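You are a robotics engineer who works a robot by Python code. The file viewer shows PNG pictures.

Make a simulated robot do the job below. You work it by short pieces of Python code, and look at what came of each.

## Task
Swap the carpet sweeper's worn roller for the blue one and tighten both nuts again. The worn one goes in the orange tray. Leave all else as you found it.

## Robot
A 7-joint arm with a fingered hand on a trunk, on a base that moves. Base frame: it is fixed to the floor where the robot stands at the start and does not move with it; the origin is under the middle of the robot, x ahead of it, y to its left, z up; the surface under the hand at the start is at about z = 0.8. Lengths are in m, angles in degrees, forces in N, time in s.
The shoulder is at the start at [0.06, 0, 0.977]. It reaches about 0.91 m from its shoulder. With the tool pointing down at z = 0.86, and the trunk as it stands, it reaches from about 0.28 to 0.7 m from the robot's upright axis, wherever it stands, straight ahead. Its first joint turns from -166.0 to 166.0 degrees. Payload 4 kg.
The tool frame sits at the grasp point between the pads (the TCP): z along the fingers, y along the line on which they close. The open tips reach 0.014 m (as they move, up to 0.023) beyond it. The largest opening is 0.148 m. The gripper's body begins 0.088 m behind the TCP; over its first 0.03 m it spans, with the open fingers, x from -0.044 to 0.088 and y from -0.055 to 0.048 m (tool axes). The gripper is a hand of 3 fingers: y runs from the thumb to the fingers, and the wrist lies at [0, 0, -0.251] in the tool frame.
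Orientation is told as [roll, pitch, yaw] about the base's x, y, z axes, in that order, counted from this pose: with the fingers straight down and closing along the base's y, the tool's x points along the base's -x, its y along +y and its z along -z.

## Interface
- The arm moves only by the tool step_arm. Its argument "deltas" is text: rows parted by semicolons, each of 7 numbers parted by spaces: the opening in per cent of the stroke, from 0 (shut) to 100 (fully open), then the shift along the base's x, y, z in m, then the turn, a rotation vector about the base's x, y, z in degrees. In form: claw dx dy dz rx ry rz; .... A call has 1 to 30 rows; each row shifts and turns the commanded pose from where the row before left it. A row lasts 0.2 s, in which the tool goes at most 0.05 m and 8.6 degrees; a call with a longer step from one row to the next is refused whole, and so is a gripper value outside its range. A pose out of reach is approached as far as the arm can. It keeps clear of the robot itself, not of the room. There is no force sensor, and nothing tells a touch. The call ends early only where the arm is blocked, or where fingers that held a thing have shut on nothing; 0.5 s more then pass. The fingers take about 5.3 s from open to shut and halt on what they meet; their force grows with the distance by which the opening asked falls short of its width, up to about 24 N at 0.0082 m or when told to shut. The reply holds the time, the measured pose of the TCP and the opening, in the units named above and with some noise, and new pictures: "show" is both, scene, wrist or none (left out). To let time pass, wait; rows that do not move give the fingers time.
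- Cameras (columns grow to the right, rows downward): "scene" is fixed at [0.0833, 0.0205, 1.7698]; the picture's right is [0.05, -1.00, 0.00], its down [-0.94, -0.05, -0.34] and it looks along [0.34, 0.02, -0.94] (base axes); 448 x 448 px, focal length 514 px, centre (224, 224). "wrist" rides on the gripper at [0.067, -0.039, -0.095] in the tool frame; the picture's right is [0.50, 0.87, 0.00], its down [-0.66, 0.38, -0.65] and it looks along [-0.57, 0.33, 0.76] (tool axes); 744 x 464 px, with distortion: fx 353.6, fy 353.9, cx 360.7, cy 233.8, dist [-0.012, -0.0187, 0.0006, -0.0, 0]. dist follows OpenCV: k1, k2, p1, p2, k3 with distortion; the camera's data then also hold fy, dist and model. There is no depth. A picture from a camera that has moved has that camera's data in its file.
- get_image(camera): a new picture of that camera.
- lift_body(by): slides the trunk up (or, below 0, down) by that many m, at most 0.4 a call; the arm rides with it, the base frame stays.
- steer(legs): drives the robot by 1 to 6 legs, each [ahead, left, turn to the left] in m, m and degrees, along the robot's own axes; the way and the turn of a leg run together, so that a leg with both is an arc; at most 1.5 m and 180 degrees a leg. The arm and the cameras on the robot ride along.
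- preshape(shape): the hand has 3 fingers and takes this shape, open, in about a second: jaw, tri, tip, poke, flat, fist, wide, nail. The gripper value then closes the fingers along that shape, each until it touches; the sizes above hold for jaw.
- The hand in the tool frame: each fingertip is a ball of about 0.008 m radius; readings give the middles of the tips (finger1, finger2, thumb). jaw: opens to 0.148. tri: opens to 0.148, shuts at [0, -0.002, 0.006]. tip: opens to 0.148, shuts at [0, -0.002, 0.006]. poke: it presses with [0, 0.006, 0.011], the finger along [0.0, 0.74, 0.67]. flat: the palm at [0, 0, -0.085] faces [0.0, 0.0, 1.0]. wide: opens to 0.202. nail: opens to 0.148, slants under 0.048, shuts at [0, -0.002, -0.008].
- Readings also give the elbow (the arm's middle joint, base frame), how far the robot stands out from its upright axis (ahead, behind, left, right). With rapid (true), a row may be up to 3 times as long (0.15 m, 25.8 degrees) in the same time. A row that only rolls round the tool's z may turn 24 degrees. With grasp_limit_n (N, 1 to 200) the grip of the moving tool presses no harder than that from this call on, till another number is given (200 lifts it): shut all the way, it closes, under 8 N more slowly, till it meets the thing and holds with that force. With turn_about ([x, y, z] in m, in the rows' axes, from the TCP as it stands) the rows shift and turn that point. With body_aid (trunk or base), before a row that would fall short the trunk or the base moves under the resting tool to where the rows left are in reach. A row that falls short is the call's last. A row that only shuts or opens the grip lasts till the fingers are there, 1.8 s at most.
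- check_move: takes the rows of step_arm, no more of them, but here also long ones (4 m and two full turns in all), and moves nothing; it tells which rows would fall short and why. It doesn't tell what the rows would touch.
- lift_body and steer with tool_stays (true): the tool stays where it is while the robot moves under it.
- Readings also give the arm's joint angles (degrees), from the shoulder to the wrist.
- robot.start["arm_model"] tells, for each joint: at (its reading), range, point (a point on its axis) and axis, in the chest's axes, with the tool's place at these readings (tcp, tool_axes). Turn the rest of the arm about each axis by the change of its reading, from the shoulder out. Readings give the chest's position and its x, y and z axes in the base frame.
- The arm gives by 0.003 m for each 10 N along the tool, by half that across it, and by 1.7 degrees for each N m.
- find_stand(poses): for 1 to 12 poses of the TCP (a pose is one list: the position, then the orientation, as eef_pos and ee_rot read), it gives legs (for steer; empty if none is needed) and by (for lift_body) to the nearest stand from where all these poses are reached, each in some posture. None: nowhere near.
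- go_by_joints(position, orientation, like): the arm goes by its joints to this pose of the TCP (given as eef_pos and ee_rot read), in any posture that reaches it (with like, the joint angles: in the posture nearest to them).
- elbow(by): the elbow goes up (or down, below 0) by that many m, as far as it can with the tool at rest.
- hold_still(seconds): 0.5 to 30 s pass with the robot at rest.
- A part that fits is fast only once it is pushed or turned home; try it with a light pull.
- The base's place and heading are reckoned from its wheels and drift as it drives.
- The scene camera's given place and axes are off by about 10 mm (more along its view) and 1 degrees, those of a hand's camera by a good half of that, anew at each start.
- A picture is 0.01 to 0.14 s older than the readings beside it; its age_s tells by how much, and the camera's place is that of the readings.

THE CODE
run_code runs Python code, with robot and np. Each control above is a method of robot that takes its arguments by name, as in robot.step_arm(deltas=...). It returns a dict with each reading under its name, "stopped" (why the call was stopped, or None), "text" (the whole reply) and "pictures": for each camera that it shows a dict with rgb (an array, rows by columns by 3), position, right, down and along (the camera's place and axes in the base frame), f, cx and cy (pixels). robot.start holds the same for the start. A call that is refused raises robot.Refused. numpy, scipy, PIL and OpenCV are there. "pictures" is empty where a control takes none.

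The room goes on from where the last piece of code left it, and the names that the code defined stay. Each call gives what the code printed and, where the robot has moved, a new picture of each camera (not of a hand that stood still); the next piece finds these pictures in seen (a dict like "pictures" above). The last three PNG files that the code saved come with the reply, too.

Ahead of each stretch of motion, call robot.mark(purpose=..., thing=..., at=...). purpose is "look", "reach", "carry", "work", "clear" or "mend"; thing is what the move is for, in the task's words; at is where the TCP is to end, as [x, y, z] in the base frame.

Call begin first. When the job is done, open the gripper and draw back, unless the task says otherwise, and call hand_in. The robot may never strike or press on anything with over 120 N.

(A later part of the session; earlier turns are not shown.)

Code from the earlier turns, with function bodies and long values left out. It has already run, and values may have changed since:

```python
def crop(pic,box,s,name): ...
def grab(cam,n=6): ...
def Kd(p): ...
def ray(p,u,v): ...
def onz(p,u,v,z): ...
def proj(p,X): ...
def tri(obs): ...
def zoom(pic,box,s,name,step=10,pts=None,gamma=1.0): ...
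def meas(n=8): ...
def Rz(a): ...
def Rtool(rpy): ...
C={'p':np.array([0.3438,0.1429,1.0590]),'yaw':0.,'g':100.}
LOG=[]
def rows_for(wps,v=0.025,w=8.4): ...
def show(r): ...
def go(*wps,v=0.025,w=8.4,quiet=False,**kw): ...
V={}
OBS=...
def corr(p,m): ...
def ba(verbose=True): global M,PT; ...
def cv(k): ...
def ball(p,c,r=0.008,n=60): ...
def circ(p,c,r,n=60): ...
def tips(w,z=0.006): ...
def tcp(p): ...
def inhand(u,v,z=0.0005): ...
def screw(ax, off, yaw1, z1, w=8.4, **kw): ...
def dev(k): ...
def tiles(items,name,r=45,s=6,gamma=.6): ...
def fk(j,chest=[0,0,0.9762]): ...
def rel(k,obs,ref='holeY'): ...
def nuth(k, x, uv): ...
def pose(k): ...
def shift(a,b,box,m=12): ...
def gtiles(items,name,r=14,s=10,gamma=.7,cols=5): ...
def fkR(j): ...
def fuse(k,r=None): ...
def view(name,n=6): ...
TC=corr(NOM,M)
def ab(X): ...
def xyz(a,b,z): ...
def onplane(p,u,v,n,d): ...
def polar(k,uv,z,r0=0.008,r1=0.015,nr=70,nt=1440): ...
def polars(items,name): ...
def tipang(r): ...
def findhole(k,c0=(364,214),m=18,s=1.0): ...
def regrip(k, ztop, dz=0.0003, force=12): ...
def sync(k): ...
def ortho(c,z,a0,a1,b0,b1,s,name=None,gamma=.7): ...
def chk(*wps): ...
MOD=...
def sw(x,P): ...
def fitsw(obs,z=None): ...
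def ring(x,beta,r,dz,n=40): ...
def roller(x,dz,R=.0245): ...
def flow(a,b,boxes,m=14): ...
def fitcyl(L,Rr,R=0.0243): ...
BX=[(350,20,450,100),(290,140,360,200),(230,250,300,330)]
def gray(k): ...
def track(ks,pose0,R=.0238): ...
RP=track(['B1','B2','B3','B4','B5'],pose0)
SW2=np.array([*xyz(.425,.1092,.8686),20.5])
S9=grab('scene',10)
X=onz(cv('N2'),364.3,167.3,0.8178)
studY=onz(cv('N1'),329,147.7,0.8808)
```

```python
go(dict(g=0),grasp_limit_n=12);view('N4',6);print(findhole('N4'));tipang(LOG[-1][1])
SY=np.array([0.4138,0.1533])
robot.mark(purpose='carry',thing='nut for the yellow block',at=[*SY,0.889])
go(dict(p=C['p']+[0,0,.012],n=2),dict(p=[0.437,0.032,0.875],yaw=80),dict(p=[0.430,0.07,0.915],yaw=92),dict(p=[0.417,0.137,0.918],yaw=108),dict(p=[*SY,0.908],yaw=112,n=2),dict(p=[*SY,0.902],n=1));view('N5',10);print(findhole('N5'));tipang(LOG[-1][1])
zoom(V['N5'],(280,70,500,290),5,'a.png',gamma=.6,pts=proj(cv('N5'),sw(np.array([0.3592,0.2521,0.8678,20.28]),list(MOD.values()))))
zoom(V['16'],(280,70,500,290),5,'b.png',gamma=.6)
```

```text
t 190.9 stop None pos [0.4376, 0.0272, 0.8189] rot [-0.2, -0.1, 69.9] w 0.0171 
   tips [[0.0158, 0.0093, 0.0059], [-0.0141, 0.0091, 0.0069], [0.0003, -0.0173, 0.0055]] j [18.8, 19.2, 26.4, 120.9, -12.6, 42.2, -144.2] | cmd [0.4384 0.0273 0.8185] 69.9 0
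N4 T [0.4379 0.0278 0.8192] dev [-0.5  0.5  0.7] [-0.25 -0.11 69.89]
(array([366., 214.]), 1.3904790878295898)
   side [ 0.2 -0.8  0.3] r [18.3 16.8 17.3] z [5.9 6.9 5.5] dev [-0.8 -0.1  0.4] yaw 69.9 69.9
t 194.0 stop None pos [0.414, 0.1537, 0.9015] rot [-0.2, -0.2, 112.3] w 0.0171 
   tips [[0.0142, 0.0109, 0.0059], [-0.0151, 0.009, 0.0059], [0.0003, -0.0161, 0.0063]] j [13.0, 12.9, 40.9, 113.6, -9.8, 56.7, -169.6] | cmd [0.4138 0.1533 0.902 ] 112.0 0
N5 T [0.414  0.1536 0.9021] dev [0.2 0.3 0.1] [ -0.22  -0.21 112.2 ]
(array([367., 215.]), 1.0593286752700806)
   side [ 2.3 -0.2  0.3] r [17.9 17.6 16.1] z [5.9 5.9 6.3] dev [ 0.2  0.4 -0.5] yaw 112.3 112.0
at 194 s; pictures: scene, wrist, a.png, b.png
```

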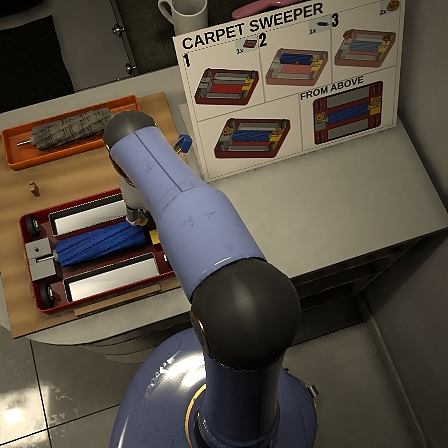

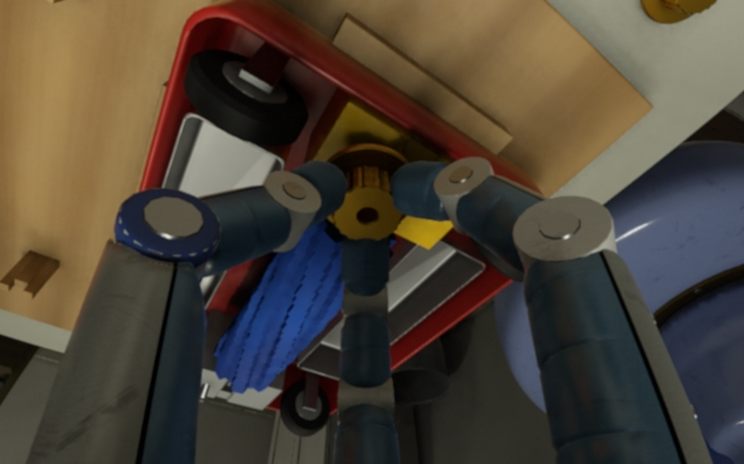

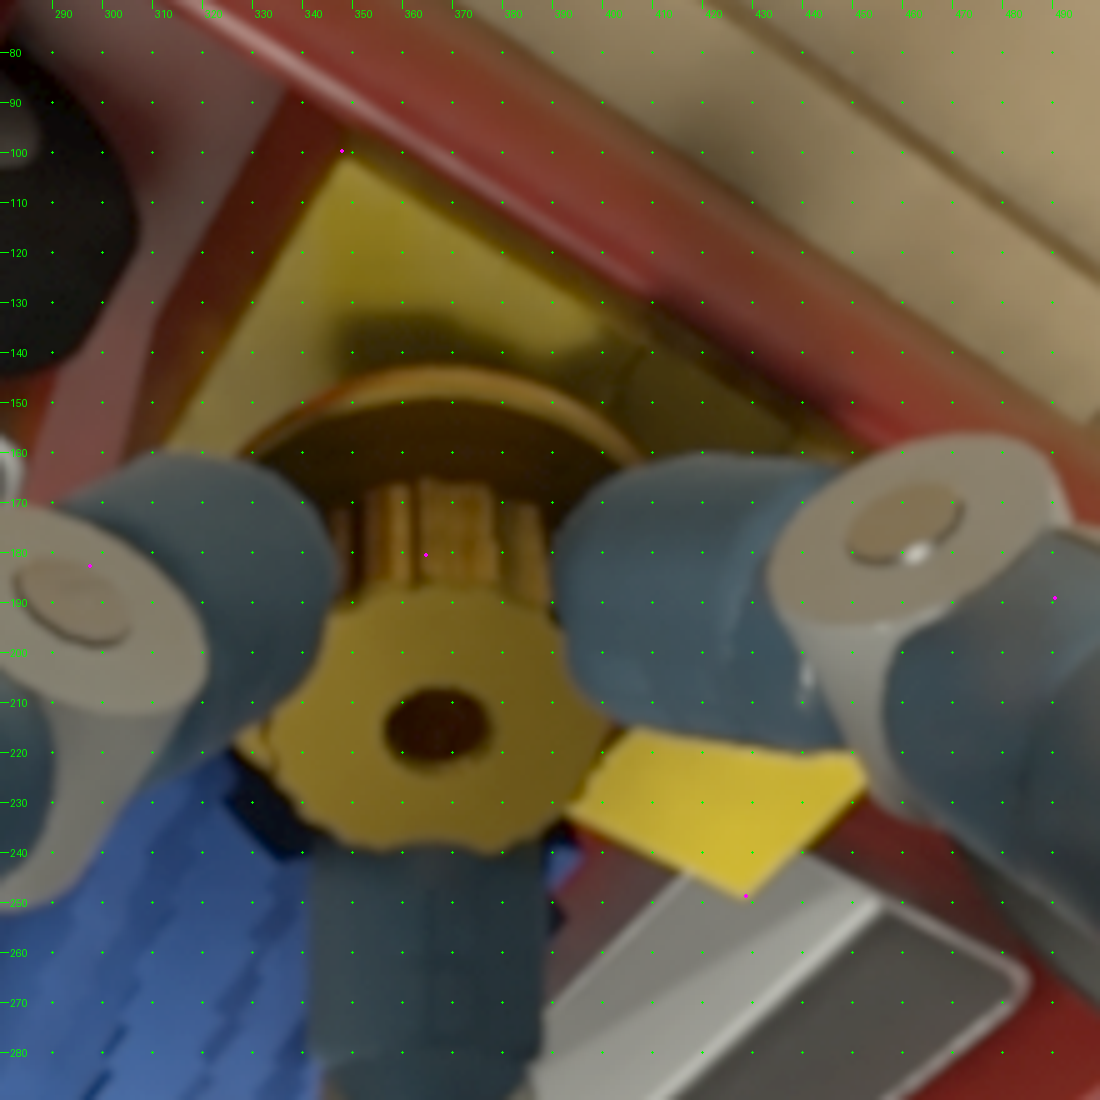

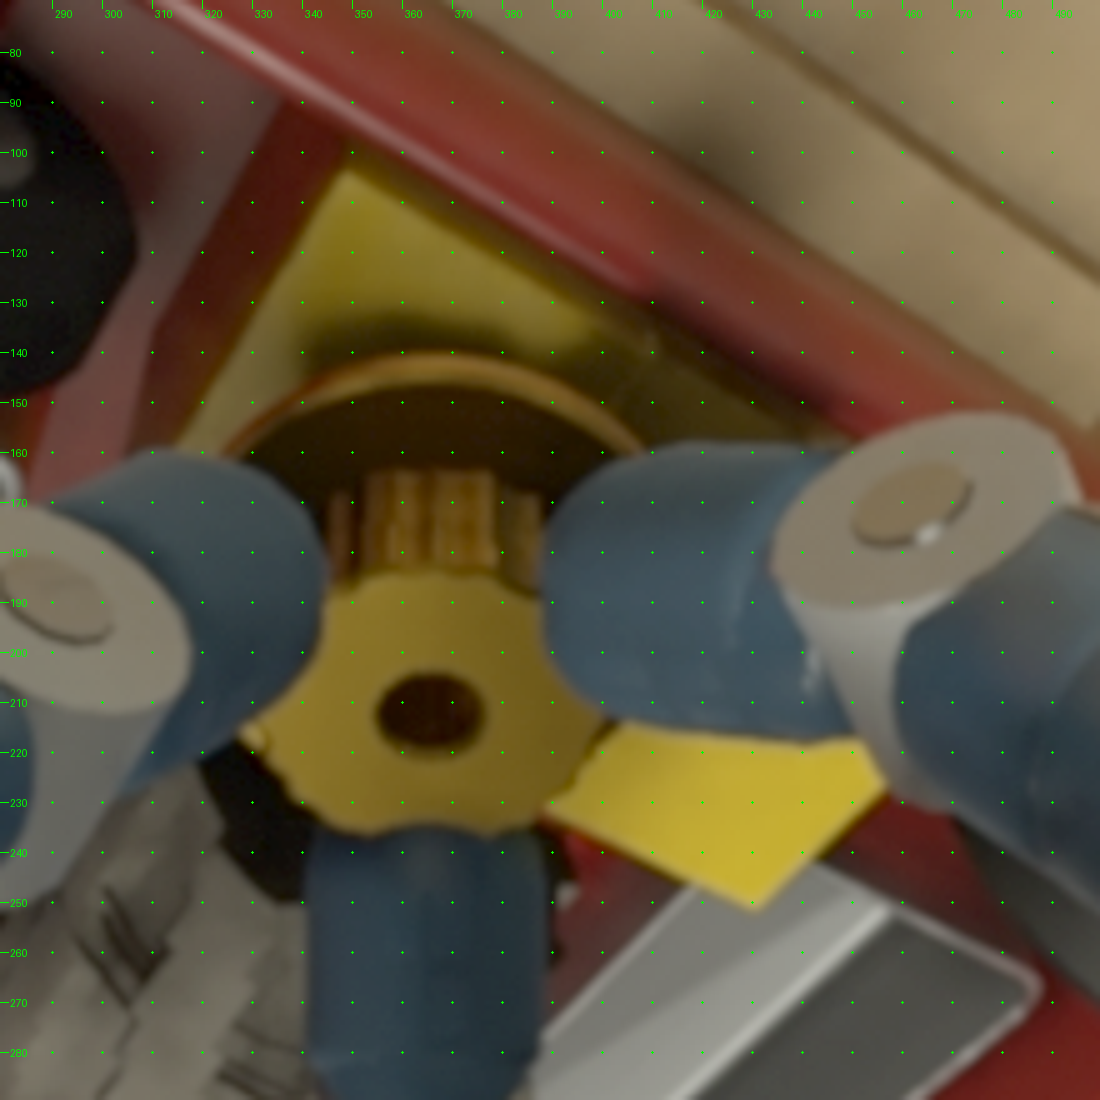

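```python
x=rel('16',{'FO':(349,103),'NI':(430.3,252)});nuth('16',x,(365.5,212.5));print(onz(cv('16'),365.5,212.5,V['16']['T'][2]-.0012)-x[:3])
x=rel('N5',{'FO':(348.3,100.5),'NI':(428.5,250)});nuth('N5',x,(367.1,215.3));e=onz(cv('N5'),367.1,215.3,V['N5']['T'][2]-.0003)-x[:3];print(e)
d=-0.0008*cv('N5')['right'];print(d)
p0=C['p']+d
go(dict(p=[*p0[:2],0.899],n=1),dict(p=[*p0[:2],0.892],n=4));view('N6',8);print(findhole('N6'),shift('N5','N6',(350,140,385,228)));tipang(LOG[-1][1])
zoom(V['N6'],(280,70,500,290),4,'a.png',gamma=.6)
```

```text
16 holeY [ 0.4118  0.1508  0.8841 -0.3192] minus tcp [ -0.4648  -0.7389 -15.731 ] res [-0.  0. -0.  0.]
  nut up by 14.7 mm, miss 0.4
[0.0001 0.0004 0.0145]
N5 holeY [ 0.4142  0.1533  0.8848 -0.7396] minus tcp [  0.1519  -0.3176 -17.3485] res [0. 0. 0. 0.]
  nut up by 18.2 mm, miss 0.8
[-0.0012 -0.0001  0.017 ]
[ 0.0005  0.0006 -0.    ]
t 195.5 stop None pos [0.4127, 0.1541, 0.891] rot [-0.2, -0.2, 112.3] w 0.0172 
   tips [[0.0142, 0.0109, 0.0059], [-0.0142, 0.0084, 0.0059], [0.0003, -0.0161, 0.0063]] j [12.4, 14.1, 40.6, 114.4, -10.9, 55.1, -168.6] | cmd [0.4143 0.1539 0.892 ] 112.0 0
N6 T [0.4136 0.154  0.8918] dev [-0.7  0.  -0.2] [ -0.17  -0.19 112.23]
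(array([367.3333, 215.    ]), 1.3821630477905273) [0.19 0.13 0.98]
   side [ 2.3 -0.2  0.3] r [17.9 16.5 16.1] z [5.9 5.9 6.3] dev [-1.6  0.2 -1. ] yaw 112.3 112.0
at 195 s; pictures: scene, wrist, a.png
```

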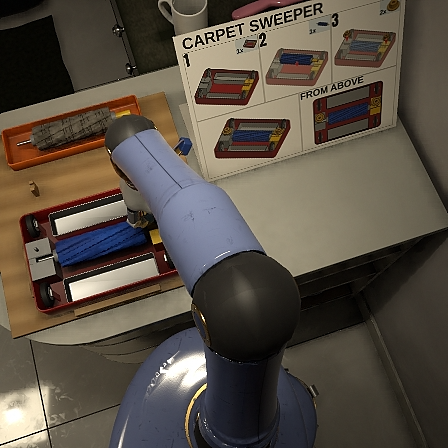

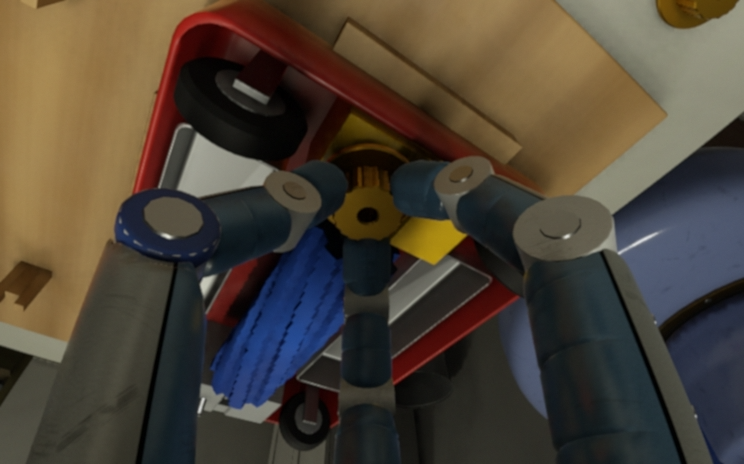

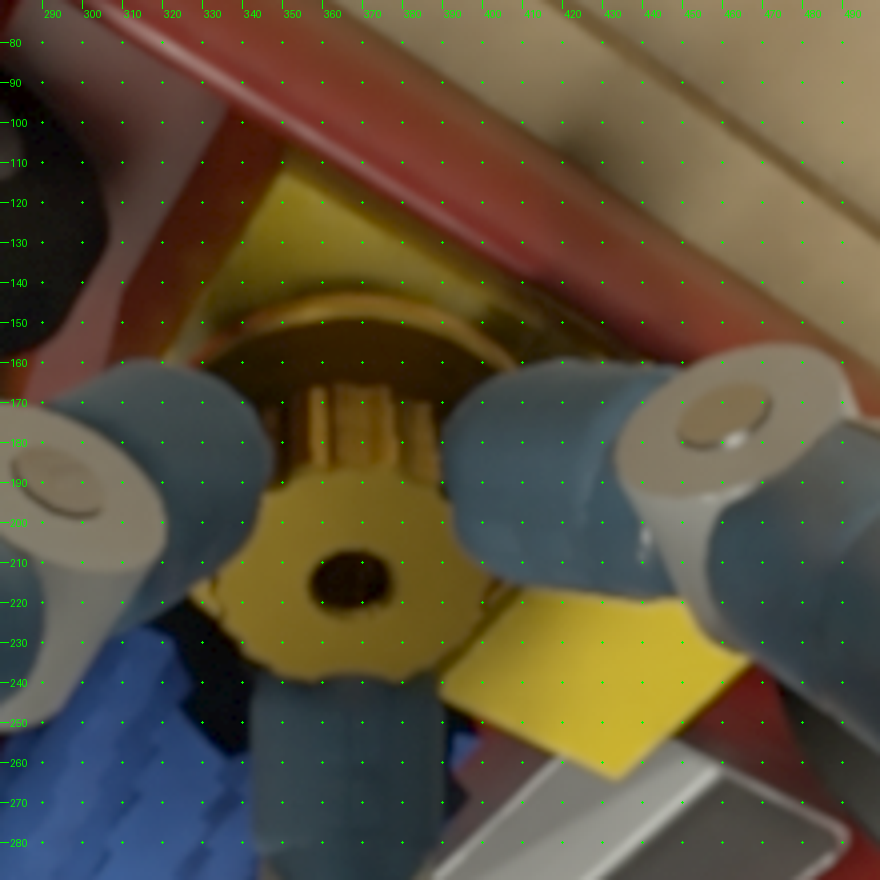

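```python
BIAS=np.zeros(3)
off=inhand(367.3,215.2,0.0002)[:2];ax=(C['p']+Rtool([0,0,C['yaw']])@[*off,0])[:2];print(off,ax)
robot.mark(purpose='work',thing='screw the nut onto the yellow block',at=[*ax,0.884])
go(dict(p=[*C['p'][:2],0.8872],n=3));view('N7',8);print(findhole('N7'),shift('N6','N7',(350,140,385,228)),shift('N6','N7',(415,245,450,272)));tipang(LOG[-1][1])
screw(ax,off,22,0.8868);view('N8',6);print(findhole('N8'));s,z=tipang(LOG[-1][1])
zoom(V['N7'],(280,70,500,290),4,'a.png',gamma=.6)
zoom(V['N8'],(260,20,540,290),4,'b.png',gamma=.6)
```

```text
[0.0001 0.0011] [0.4133 0.1534]
t 196.3 stop None pos [0.4142, 0.1546, 0.8883] rot [-0.1, -0.2, 112.1] w 0.0174 
   tips [[0.0142, 0.0109, 0.0059], [-0.0142, 0.0084, 0.0059], [0.0003, -0.0161, 0.0063]] j [12.2, 14.4, 40.5, 114.7, -11.2, 54.6, -168.3] | cmd [0.4143 0.1539 0.8872] 112.0 0
N7 T [0.4141 0.1545 0.8885] dev [-0.2  0.6  1.3] [ -0.16  -0.19 112.19]
(array([366.3333, 215.3333]), 1.2283258438110352) [-0.62  0.22  0.98] [0.07 4.82 0.98]
   side [ 2.3 -0.2  0.3] r [17.9 16.5 16.1] z [5.9 5.9 6.3] dev [-0.1  0.7  1.1] yaw 112.1 112.0
t 198.9 stop None pos [0.4142, 0.1514, 0.8891] rot [-0.2, -0.2, 22.3] w 0.0172 
   tips [[0.0142, 0.0109, 0.0059], [-0.015, 0.009, 0.0057], [0.0003, -0.0161, 0.0063]] j [0.1, 12.3, 26.4, 114.9, -7.1, 54.0, -82.4] | cmd [0.4138 0.1524 0.8868] 22.0 0
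N8 T [0.4138 0.1518 0.8889] dev [-0.  -0.6  2.1] [-0.25 -0.24 22.31]
(array([367.3333, 216.6667]), 0.8408599495887756)
   side [ 2.3 -0.3  0.3] r [17.9 17.5 16.1] z [5.9 5.7 6.3] dev [ 0.4 -1.   2.3] yaw 22.3 22.0
at 199 s; pictures: scene, wrist, a.png, b.png
```

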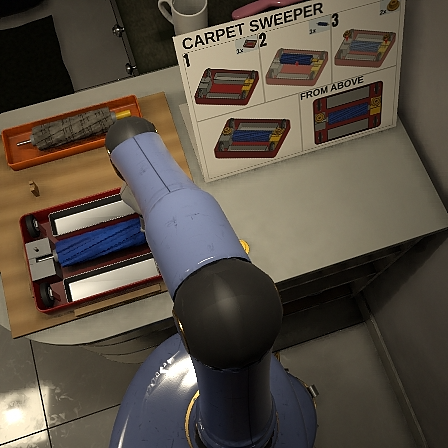

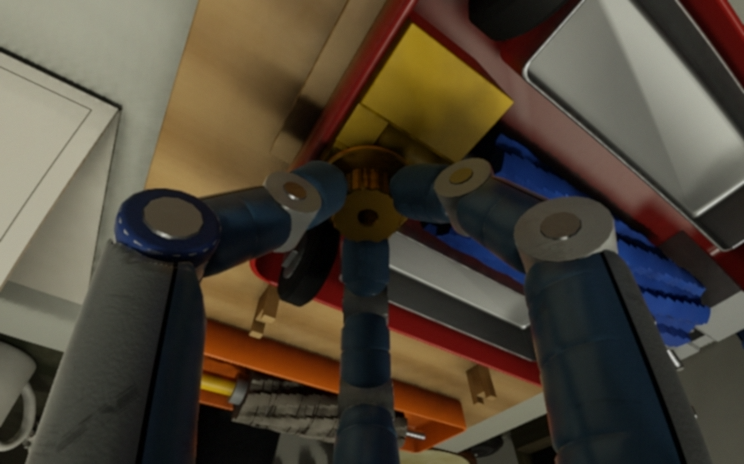

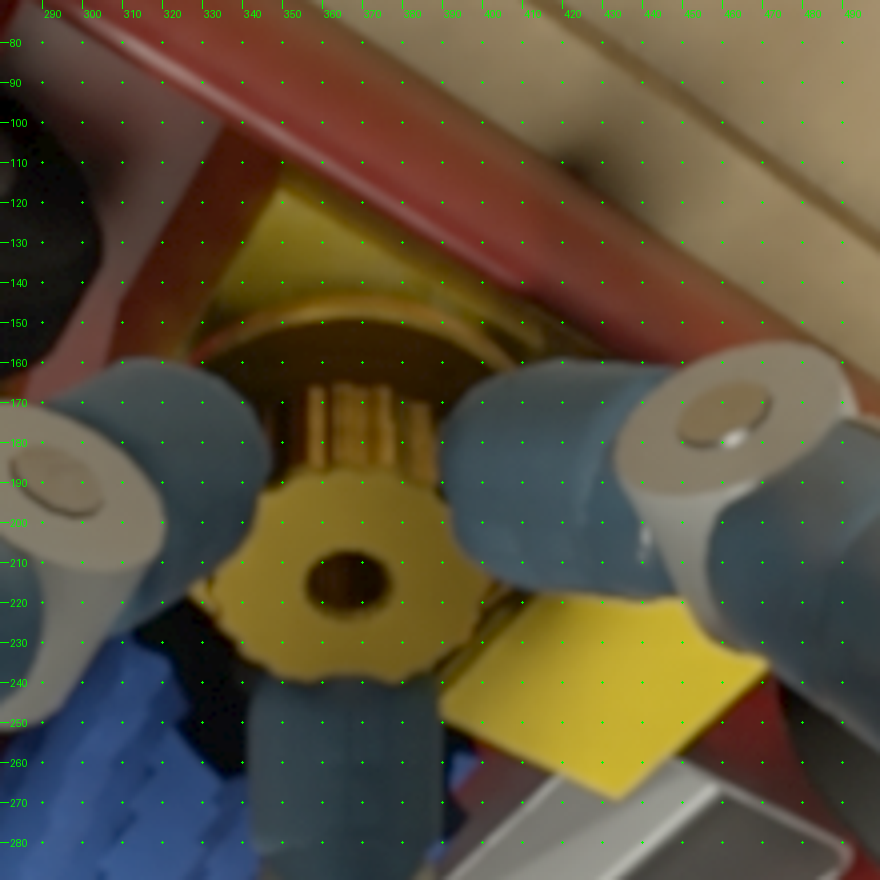

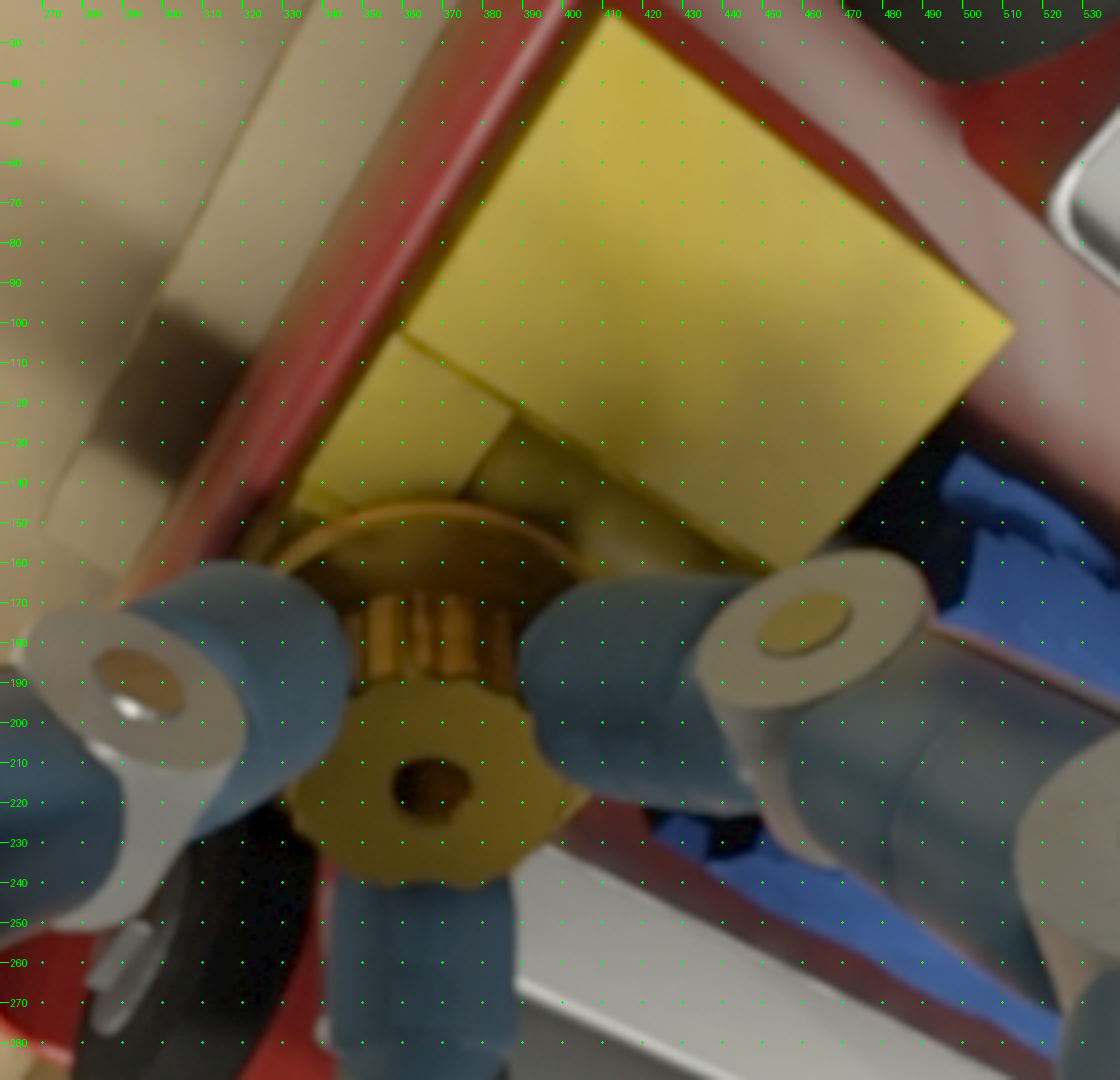

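```python
def corner(ref,uv,k,r=9,m=14):
    u,v=int(round(uv[0])),int(round(uv[1]));s=shift(ref,k,(u-r,v-r,u+r+1,v+r+1),m);return tuple(np.array(uv)+s[:2])
def heightY(k):
    ob={n:corner('4',OBS[n]['4'],k) for n in ['NO','NI','FO']};uv,sc=findhole(k)
    x=rel(k,ob);nuth(k,x,uv);print('  hole',uv,sc);return x
heightY('4');heightY('5');heightY('13');heightY('g4');heightY('g5')
screw(ax,off,-232,0.8862,w=16,rapid=True);view('Y1',8);s,z=tipang(LOG[-1][1]);heightY('Y1');IN={'Y':344}
ztop=0.8873
if abs(s).max()<4:
    go(dict(g=24),dict(yaw=112,w=23.9),quiet=True);view('Yo2',4)
    if regrip('Yo2',ztop):
        go(dict(p=C['p']+[0,0,-0.0012],yaw=-232,w=16),rapid=True);view('Y2',8);tipang(LOG[-1][1]);heightY('Y2');IN['Y']+=344;ztop-=.0012
tiles([(k,364,205) for k in ['Y1','Yo2','Y2'] if k in V],'a.png',r=65,s=4,gamma=.8)
```

```text
4 holeY [ 0.4099  0.152   0.8838 -0.032 ] minus tcp [ 0.2112 -1.2551 -0.0666] res [ 0.3 -0.1 -0.3 -0.1 -0.   0.1]
  nut up by 0.6 mm, miss 0.2
  hole [367. 214.] 1.1035925149917603
5 holeY [ 0.4101  0.152   0.884  -0.3127] minus tcp [ 0.0301 -1.4677  0.2442] res [ 0. -0. -0. -0.  0.  0.]
  nut up by 0.2 mm, miss 0.2
  hole [367.6667 214.    ] 1.007511854171753
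13 holeY [ 0.4116  0.1521  0.884  -0.437 ] minus tcp [-0.6818  0.024  -2.1299] res [ 1.7 -0.7 -1.8 -0.3 -0.   0.8]
  nut up by 2.0 mm, miss 0.1
  hole [364.6667 215.6667] 0.9068193435668945
g4 holeY [ 0.4114  0.1516  0.8844 -0.2262] minus tcp [-0.963  -0.2337 -4.213 ] res [ 2.3 -1.1 -2.6 -0.3 -0.   1.1]
  nut up by 2.9 mm, miss 0.0
  hole [366. 214.] 0.9717543721199036
g5 holeY [ 0.4111  0.1521  0.8849 -0.3595] minus tcp [ 0.0009 -0.1428 -5.4577] res [ 3.4 -1.  -3.5 -1.  -0.2  1.4]
  nut up by 3.6 mm, miss 0.1
  hole [365. 211.] 1.05501127243042
t 202.5 stop None pos [0.4133, 0.154, 0.8871] rot [-0.2, 0.0, 127.6] w 0.0178 
   tips [[0.0144, 0.01, 0.0064], [-0.0143, 0.0103, 0.0056], [0.0, -0.0168, 0.0048]] j [-28.7, 11.4, -5.7, 114.8, 1.4, 53.6, 164.7] | cmd [0.4141 0.1542 0.8862] -232.0 0
Y1 T [0.4138 0.1544 0.8882] dev [-0.3  0.2  2. ] [ -0.27   0.06 127.57]
   side [ 1.5 -1.8  0. ] r [17.5 17.6 16.8] z [6.4 5.6 4.8] dev [-0.8 -0.2  0.9] yaw 127.6 128.0
Y1 holeY [ 0.4131  0.1534  0.8847 -1.2668] minus tcp [-0.6769 -1.0247 -3.494 ] res [ 3.  -1.3 -3.3 -0.5 -0.   1.4]
  nut up by 3.1 mm, miss 0.0
  hole [367.6667 214.3333] 1.045716404914856
Yo2 T [0.4135 0.1541 0.887 ] dev [-0.6 -0.1  0.8] [  0.05   0.23 112.31]
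   hole [367.3333 215.6667] 1.29 nut [0.4127 0.1534 0.8873] corr [-0.8 -0.7  0.6]
   side [ 0.5 -0.4 -0.5] r [17.7 15.6 18.3] z [5.5 4.9 5.9] dev [-1.6  0.3  0.6] yaw 112.1 112.0
t 213.3 stop None pos [0.4123, 0.1521, 0.8865] rot [-0.1, 0.0, 127.7] w 0.0192 
   tips [[0.0153, 0.0083, 0.0053], [-0.0136, 0.009, 0.0056], [-0.0005, -0.0168, 0.0054]] j [-28.3, 11.4, -5.4, 115.1, 1.5, 53.3, 164.3] | cmd [0.4134 0.1537 0.8855] -232.0 0
Y2 T [0.4128 0.1533 0.8865] dev [-0.7 -0.3  1. ] [ -0.24  -0.03 127.76]
   side [-0.5 -1.  -0.5] r [17.4 16.3 16.8] z [5.3 5.6 5.4] dev [-1.1 -1.6  1. ] yaw 127.7 128.0
Y2 holeY [ 0.4133  0.1525  0.8851 -0.7498] minus tcp [ 0.5225 -0.8543 -1.4   ] res [ 0.7  0.1 -0.6 -0.5 -0.1  0.2]
  nut up by 2.4 mm, miss 0.0
  hole [366.     214.3333] 0.9349303841590881
at 213 s; pictures: scene, wrist, a.png
```

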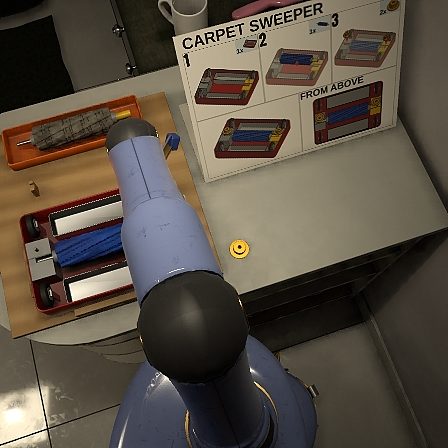

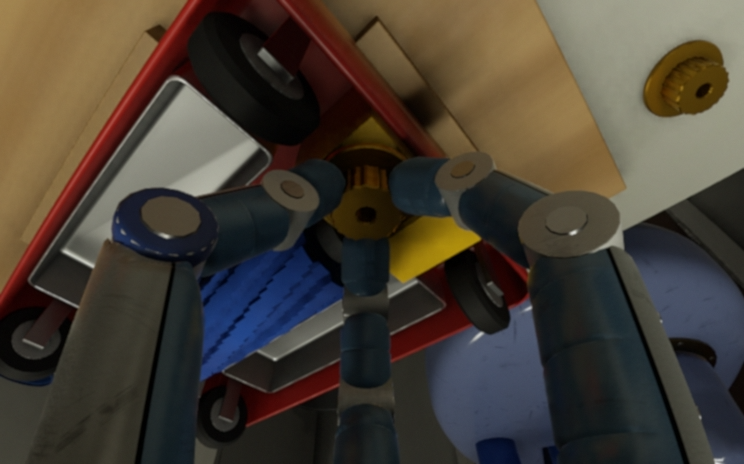

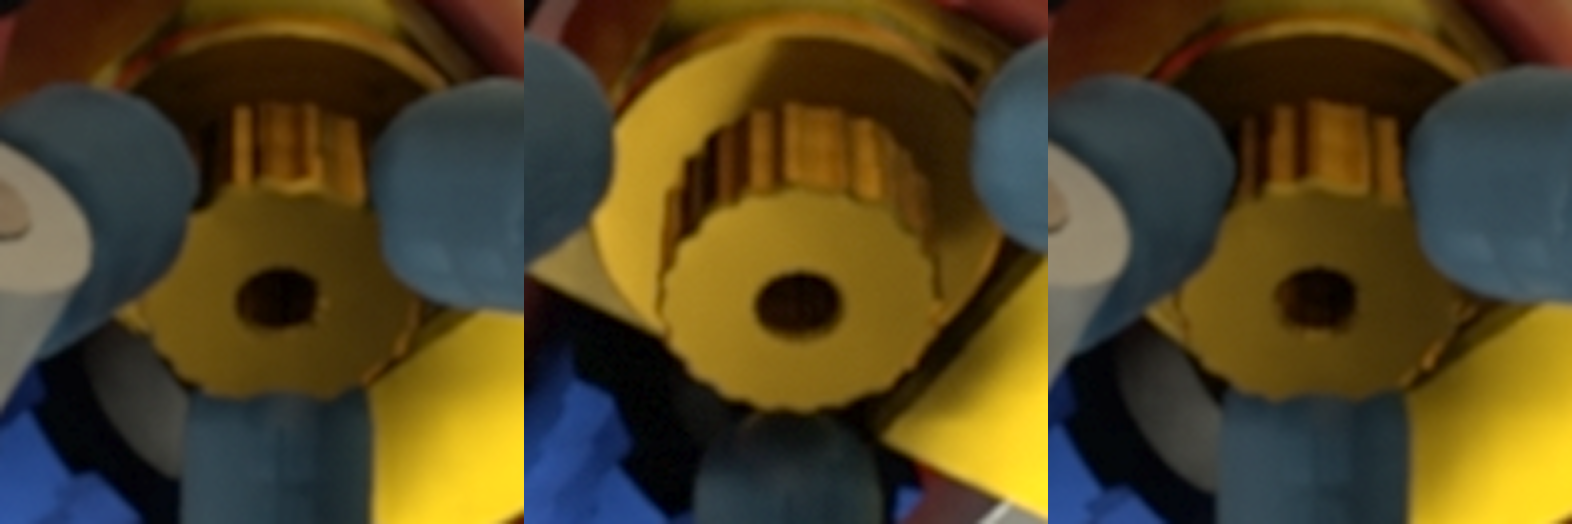

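```python
ztop=0.8858
go(dict(g=24),dict(yaw=112,w=23.9),quiet=True);view('Yo3',4)
if regrip('Yo3',ztop):
    go(dict(p=C['p']+[0,0,-0.0008],yaw=-232,w=16),rapid=True);view('Y3',12);tipang(LOG[-1][1]);heightY('Y3');IN['Y']+=344;ztop-=.0008
tiles([(k,*findhole(k)[0]) for k in ['5','10','Y3','Y2']],'a.png',r=15,s=12,gamma=.6)
```

```text
Yo3 T [0.4132 0.1538 0.8849] dev [-0.3  0.1 -0.6] [ -0.22   0.28 112.17]
   hole [366.6667 218.3333] 1.26 nut [0.4119 0.1537 0.8858] corr [-1.3 -0.   1.2]
   side [ 0.5 -1.2  0.7] r [19.3 19.4 19.1] z [6.2 5.6 7. ] dev [-0.9  0.5  0.5] yaw 111.8 112.0
t 223.7 stop None pos [0.4125, 0.1538, 0.8856] rot [-0.1, 0.0, 127.8] w 0.0207 
   tips [[0.0148, 0.0096, 0.0049], [-0.0145, 0.0089, 0.0053], [0.0005, -0.0173, 0.0051]] j [-29.2, 11.4, -6.2, 115.4, 1.4, 53.2, 164.6] | cmd [0.4124 0.1536 0.8856] -232.0 0
Y3 T [0.4119 0.1535 0.8853] dev [-0.5 -0.1 -0.4] [ -0.08   0.09 127.73]
   side [ 0.9 -0.5  0.5] r [17.6 17.  17.3] z [4.9 5.3 5.1] dev [ 0.1  0.2 -0. ] yaw 127.8 128.0
Y3 holeY [ 0.4126  0.1527  0.8848 -0.7112] minus tcp [ 0.6262 -0.7741 -0.483 ] res [ 0.8 -0.1 -0.8 -0.4 -0.1  0.3]
  nut up by 1.2 mm, miss 0.1
  hole [365.3333 213.6667] 0.9830062985420227
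at 224 s; pictures: scene, wrist, a.png
```

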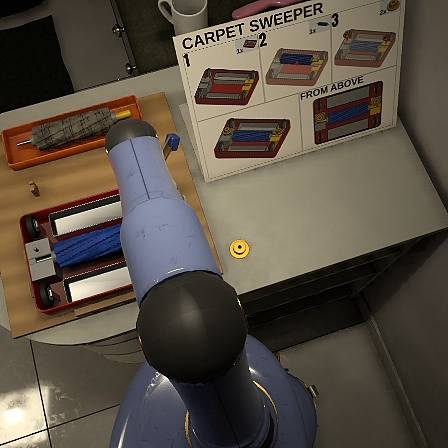

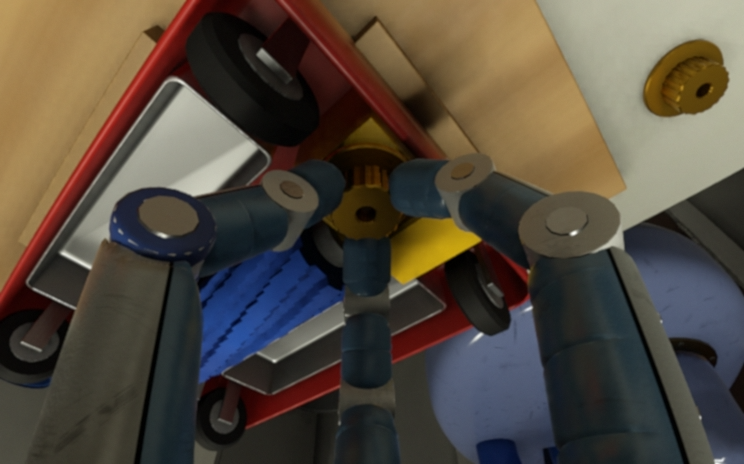

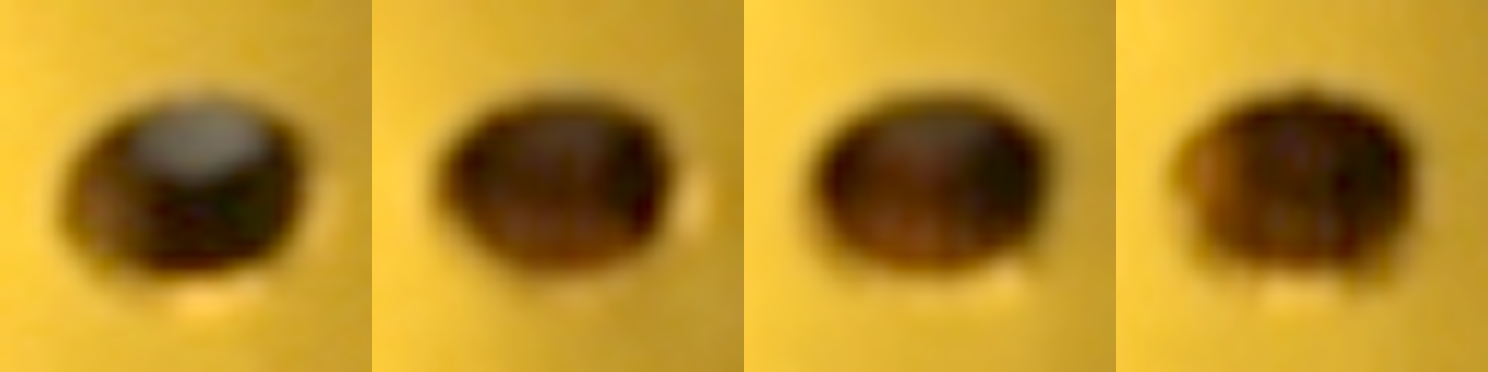

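```python
ztop=0.8852
go(dict(g=24),dict(yaw=112,w=23.9),quiet=True);view('Yo4',4)
def knurl(k,uv=None):
    # phase of the 18 teeth in the hand's frame, from the far and near rim of the top face
    uv=findhole(k)[0] if uv is None else uv
    return uv
ks=[]
if regrip('Yo4',ztop,dz=-0.0003):
    go(dict(p=C['p']+[0,0,-0.0008],yaw=-140,w=16),rapid=True);view('Y4',8);s0,z=tipang(LOG[-1][1]);IN['Y']+=252;ks=['Y4']
    for i in range(4):
        if abs(s0).max()>3: break
        r=go(dict(yaw=C['yaw']-23),quiet=True);s,z=tipang(r);k='Y4_%d'%i;view(k,8);ks.append(k);IN['Y']+=23
        if abs(s-s0).max()>2.0 or z.min()<2: break
tiles([(k,364,200) for k in ks],'a.png',r=45,s=4,gamma=.8)
```

```text
Yo4 T [0.4117 0.1535 0.8868] dev [-0.7 -0.1  1.2] [ -0.09   0.2  111.98]
   hole [365.     212.6667] 1.36 nut [0.4112 0.1536 0.8852] corr [-0.5  0.1 -1.9]
   side [ 0.1 -0.2 -0.9] r [20.5 19.7 19.9] z [6.  6.7 7.6] dev [ 0.6 -0.4  0.4] yaw 111.8 112.0
t 232.9 stop None pos [0.4118, 0.1531, 0.8833] rot [0.3, -0.2, -140.6] w 0.0217 
   tips [[0.0177, 0.0103, 0.006], [-0.0165, 0.0121, 0.0056], [0.0, -0.017, 0.0054]] j [-19.1, 11.6, 5.1, 115.3, -1.6, 53.2, 75.6] | cmd [0.412  0.1537 0.8833] -140.0 0
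Y4 T [0.412  0.1534 0.8841] dev [-0.  -0.3  0.8] [   0.24   -0.09 -140.59]
   side [ 0.1 -2.2  0. ] r [20.5 20.5 17. ] z [6.  5.6 5.4] dev [-0.2 -0.6  0. ] yaw -140.6 220.0
   side [ 0.1 -3.   0. ] r [20.5 19.8 17. ] z [6.  5.5 5.4] dev [-0.3 -0.6 -0.1] yaw -163.3 197.0
Y4_0 T [0.4121 0.1535 0.8838] dev [ 0.1 -0.2  0.5] [   0.37    0.24 -163.28]
   side [-0.6 -3.   0. ] r [20.  19.8 17. ] z [6.9 5.5 5.4] dev [-0.4 -0.5 -0.2] yaw 173.7 174.0
Y4_1 T [0.4119 0.1536 0.8841] dev [-0.1 -0.1  0.8] [  0.28   0.24 173.7 ]
   side [-0.6 -3.   0. ] r [20.  19.8 17. ] z [6.9 5.5 5.4] dev [-0.3 -0.4 -0.2] yaw 150.4 151.0
Y4_2 T [0.412  0.1535 0.884 ] dev [-0.  -0.2  0.7] [ -0.07   0.15 150.42]
   side [-1.7 -3.   0. ] r [21.8 19.8 17. ] z [5.7 5.5 5.4] dev [-0.4 -0.1 -0.3] yaw 127.7 128.0
Y4_3 T [0.4119 0.1535 0.8842] dev [-0.1 -0.2  0.9] [ -0.05   0.48 127.75]
at 237 s; pictures: scene, wrist, a.png
```

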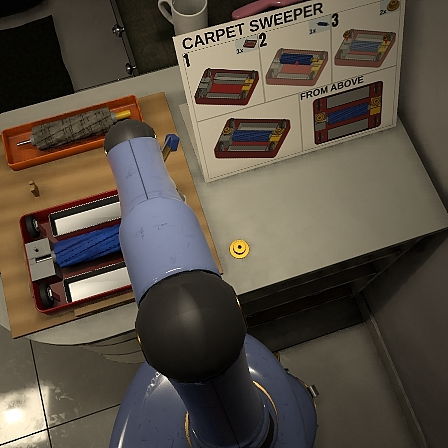

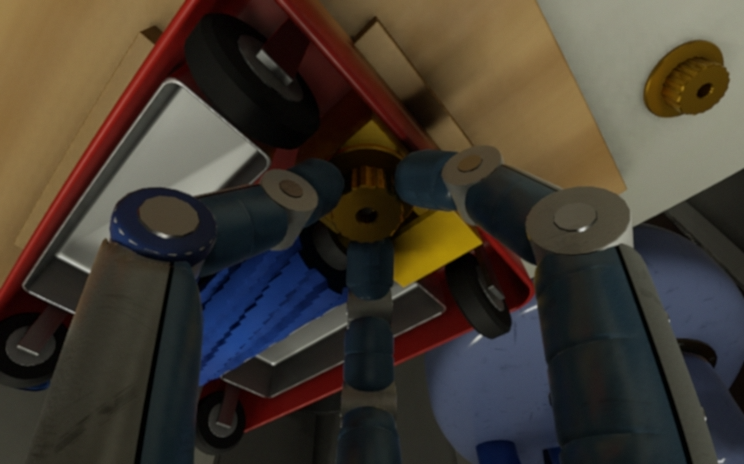

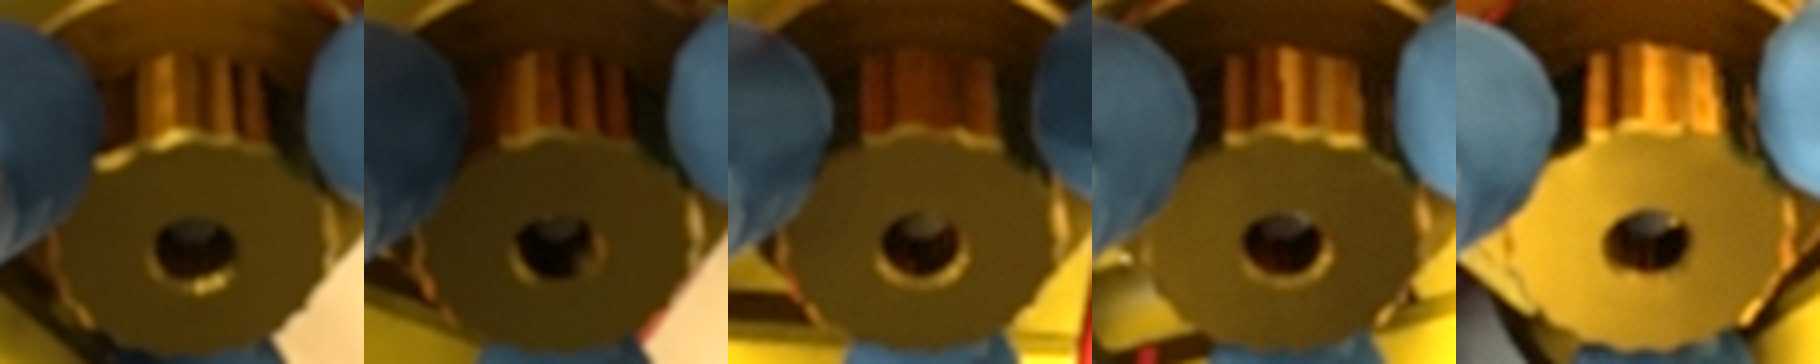

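```python
view('Y4_3',16);heightY('Y4_3')
tiles([(k,*findhole(k)[0]) for k in ['4','5','Y4_3','Y3']],'a.png',r=15,s=12,gamma=.6)
polars([(k,findhole(k)[0],V[k]['T'][2]+.0003) for k in ['4','Y4','Y4_0','Y4_1','Y4_2','Y4_3']],'b.png')
```

```text
Y4_3 T [0.4119 0.1535 0.8842] dev [-0.1 -0.2  0.9] [ -0.05   0.48 127.75]
Y4_3 holeY [ 0.4122  0.1525  0.8846 -0.7914] minus tcp [ 0.2678 -0.9857  0.4483] res [ 0.4 -0.1 -0.4 -0.1 -0.   0.2]
  nut up by 0.6 mm, miss 0.1
  hole [366.3333 215.    ] 0.9912121891975403
at 237 s; pictures: a.png, b.png
```

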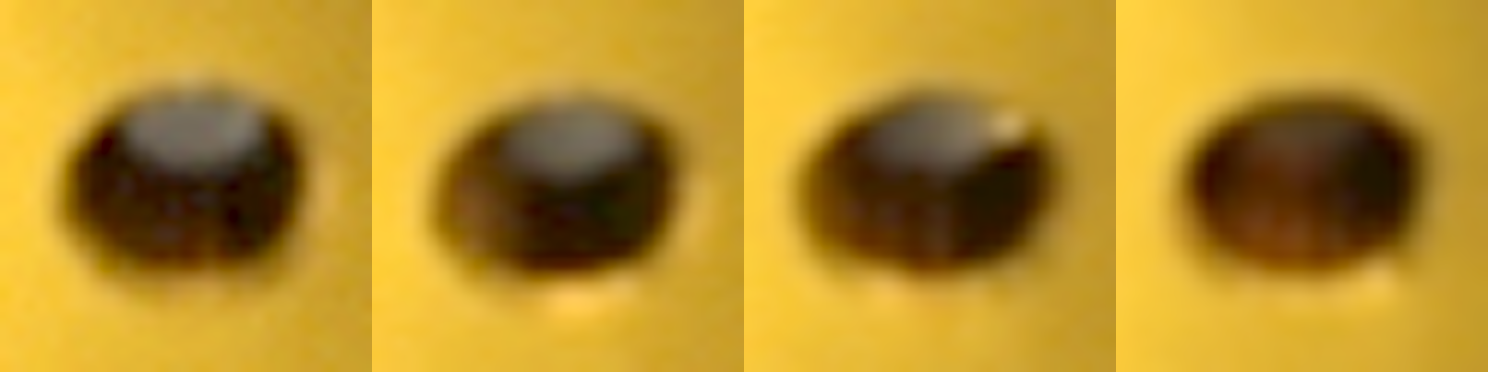

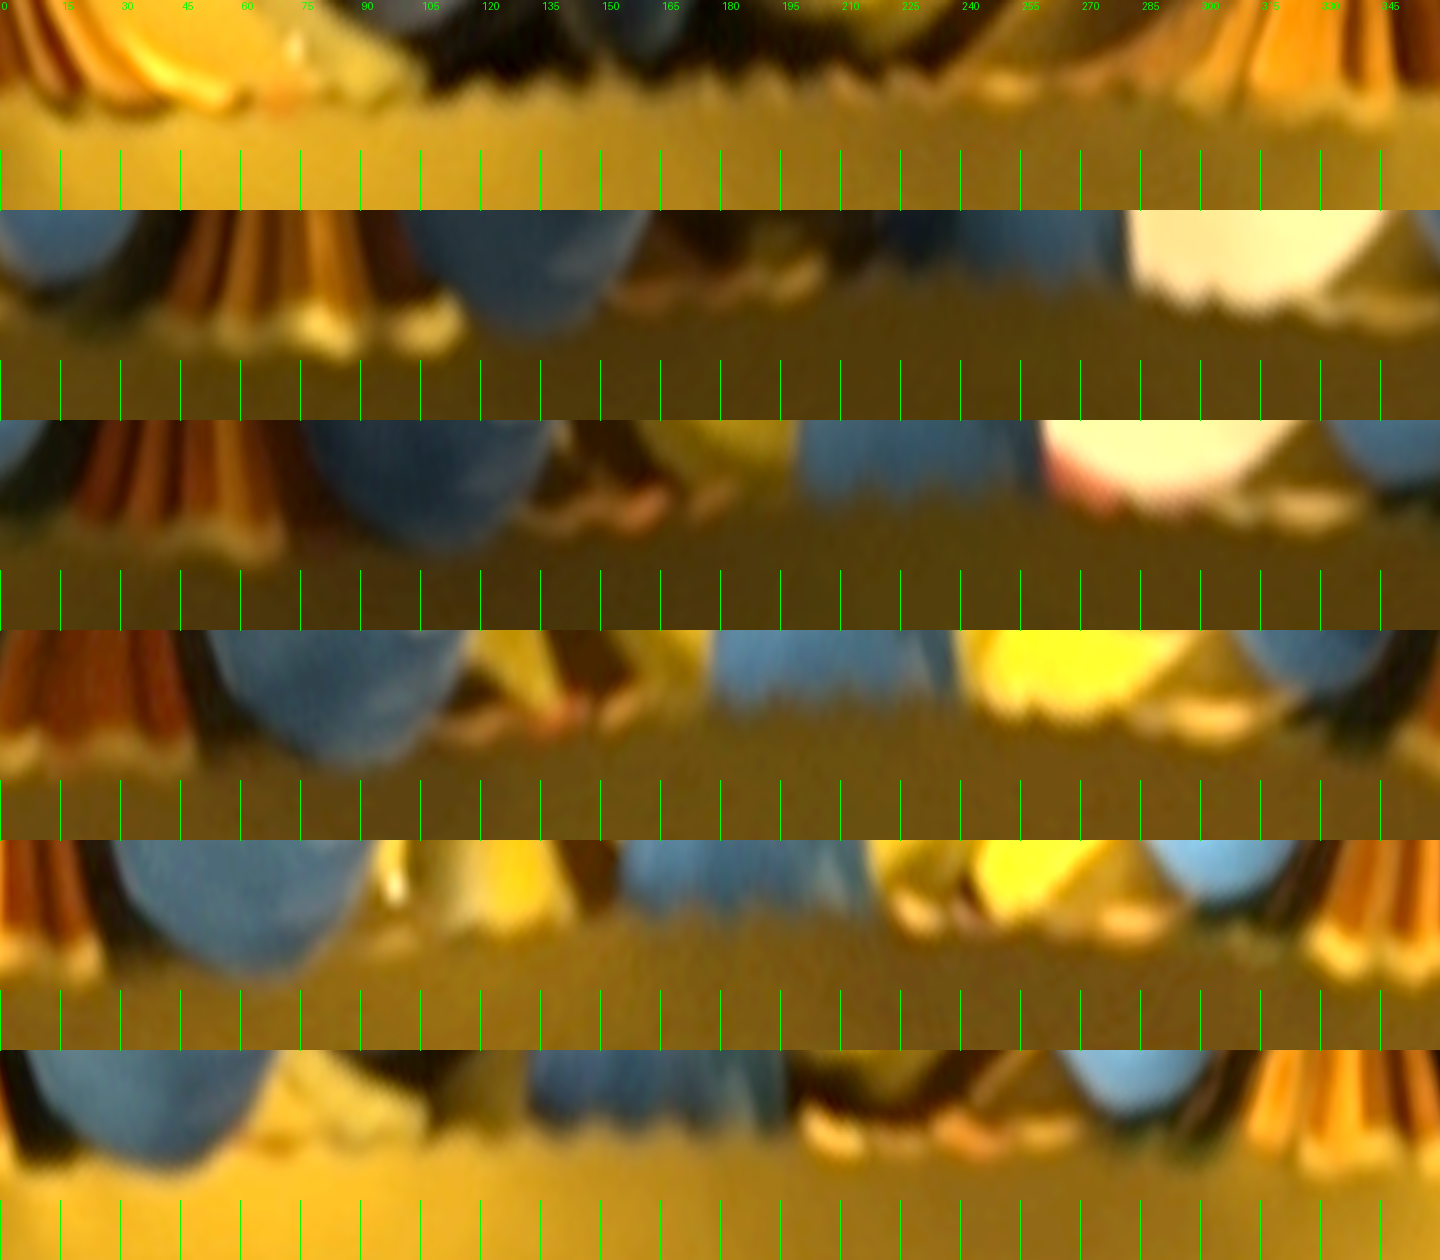

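```python
robot.mark(purpose='work',thing='tighten the nut on the yellow block',at=[*C['p'][:2],0.883])
go(dict(g=23),dict(yaw=-82,w=23.9),quiet=True);view('Yo5',8)
print(findhole('Yo5'))
zoom(V['Yo5'],(260,70,500,300),4,'a.png',gamma=.6,pts=proj(TC,[[0,0,0]]))
```

```text
Yo5 T [0.4113 0.1543 0.8831] dev [-0.7  0.6 -0.2] [  0.08   0.04 -82.15]
(array([365.3333, 220.3333]), 0.4854319989681244)
at 240 s; pictures: scene, wrist, a.png
```

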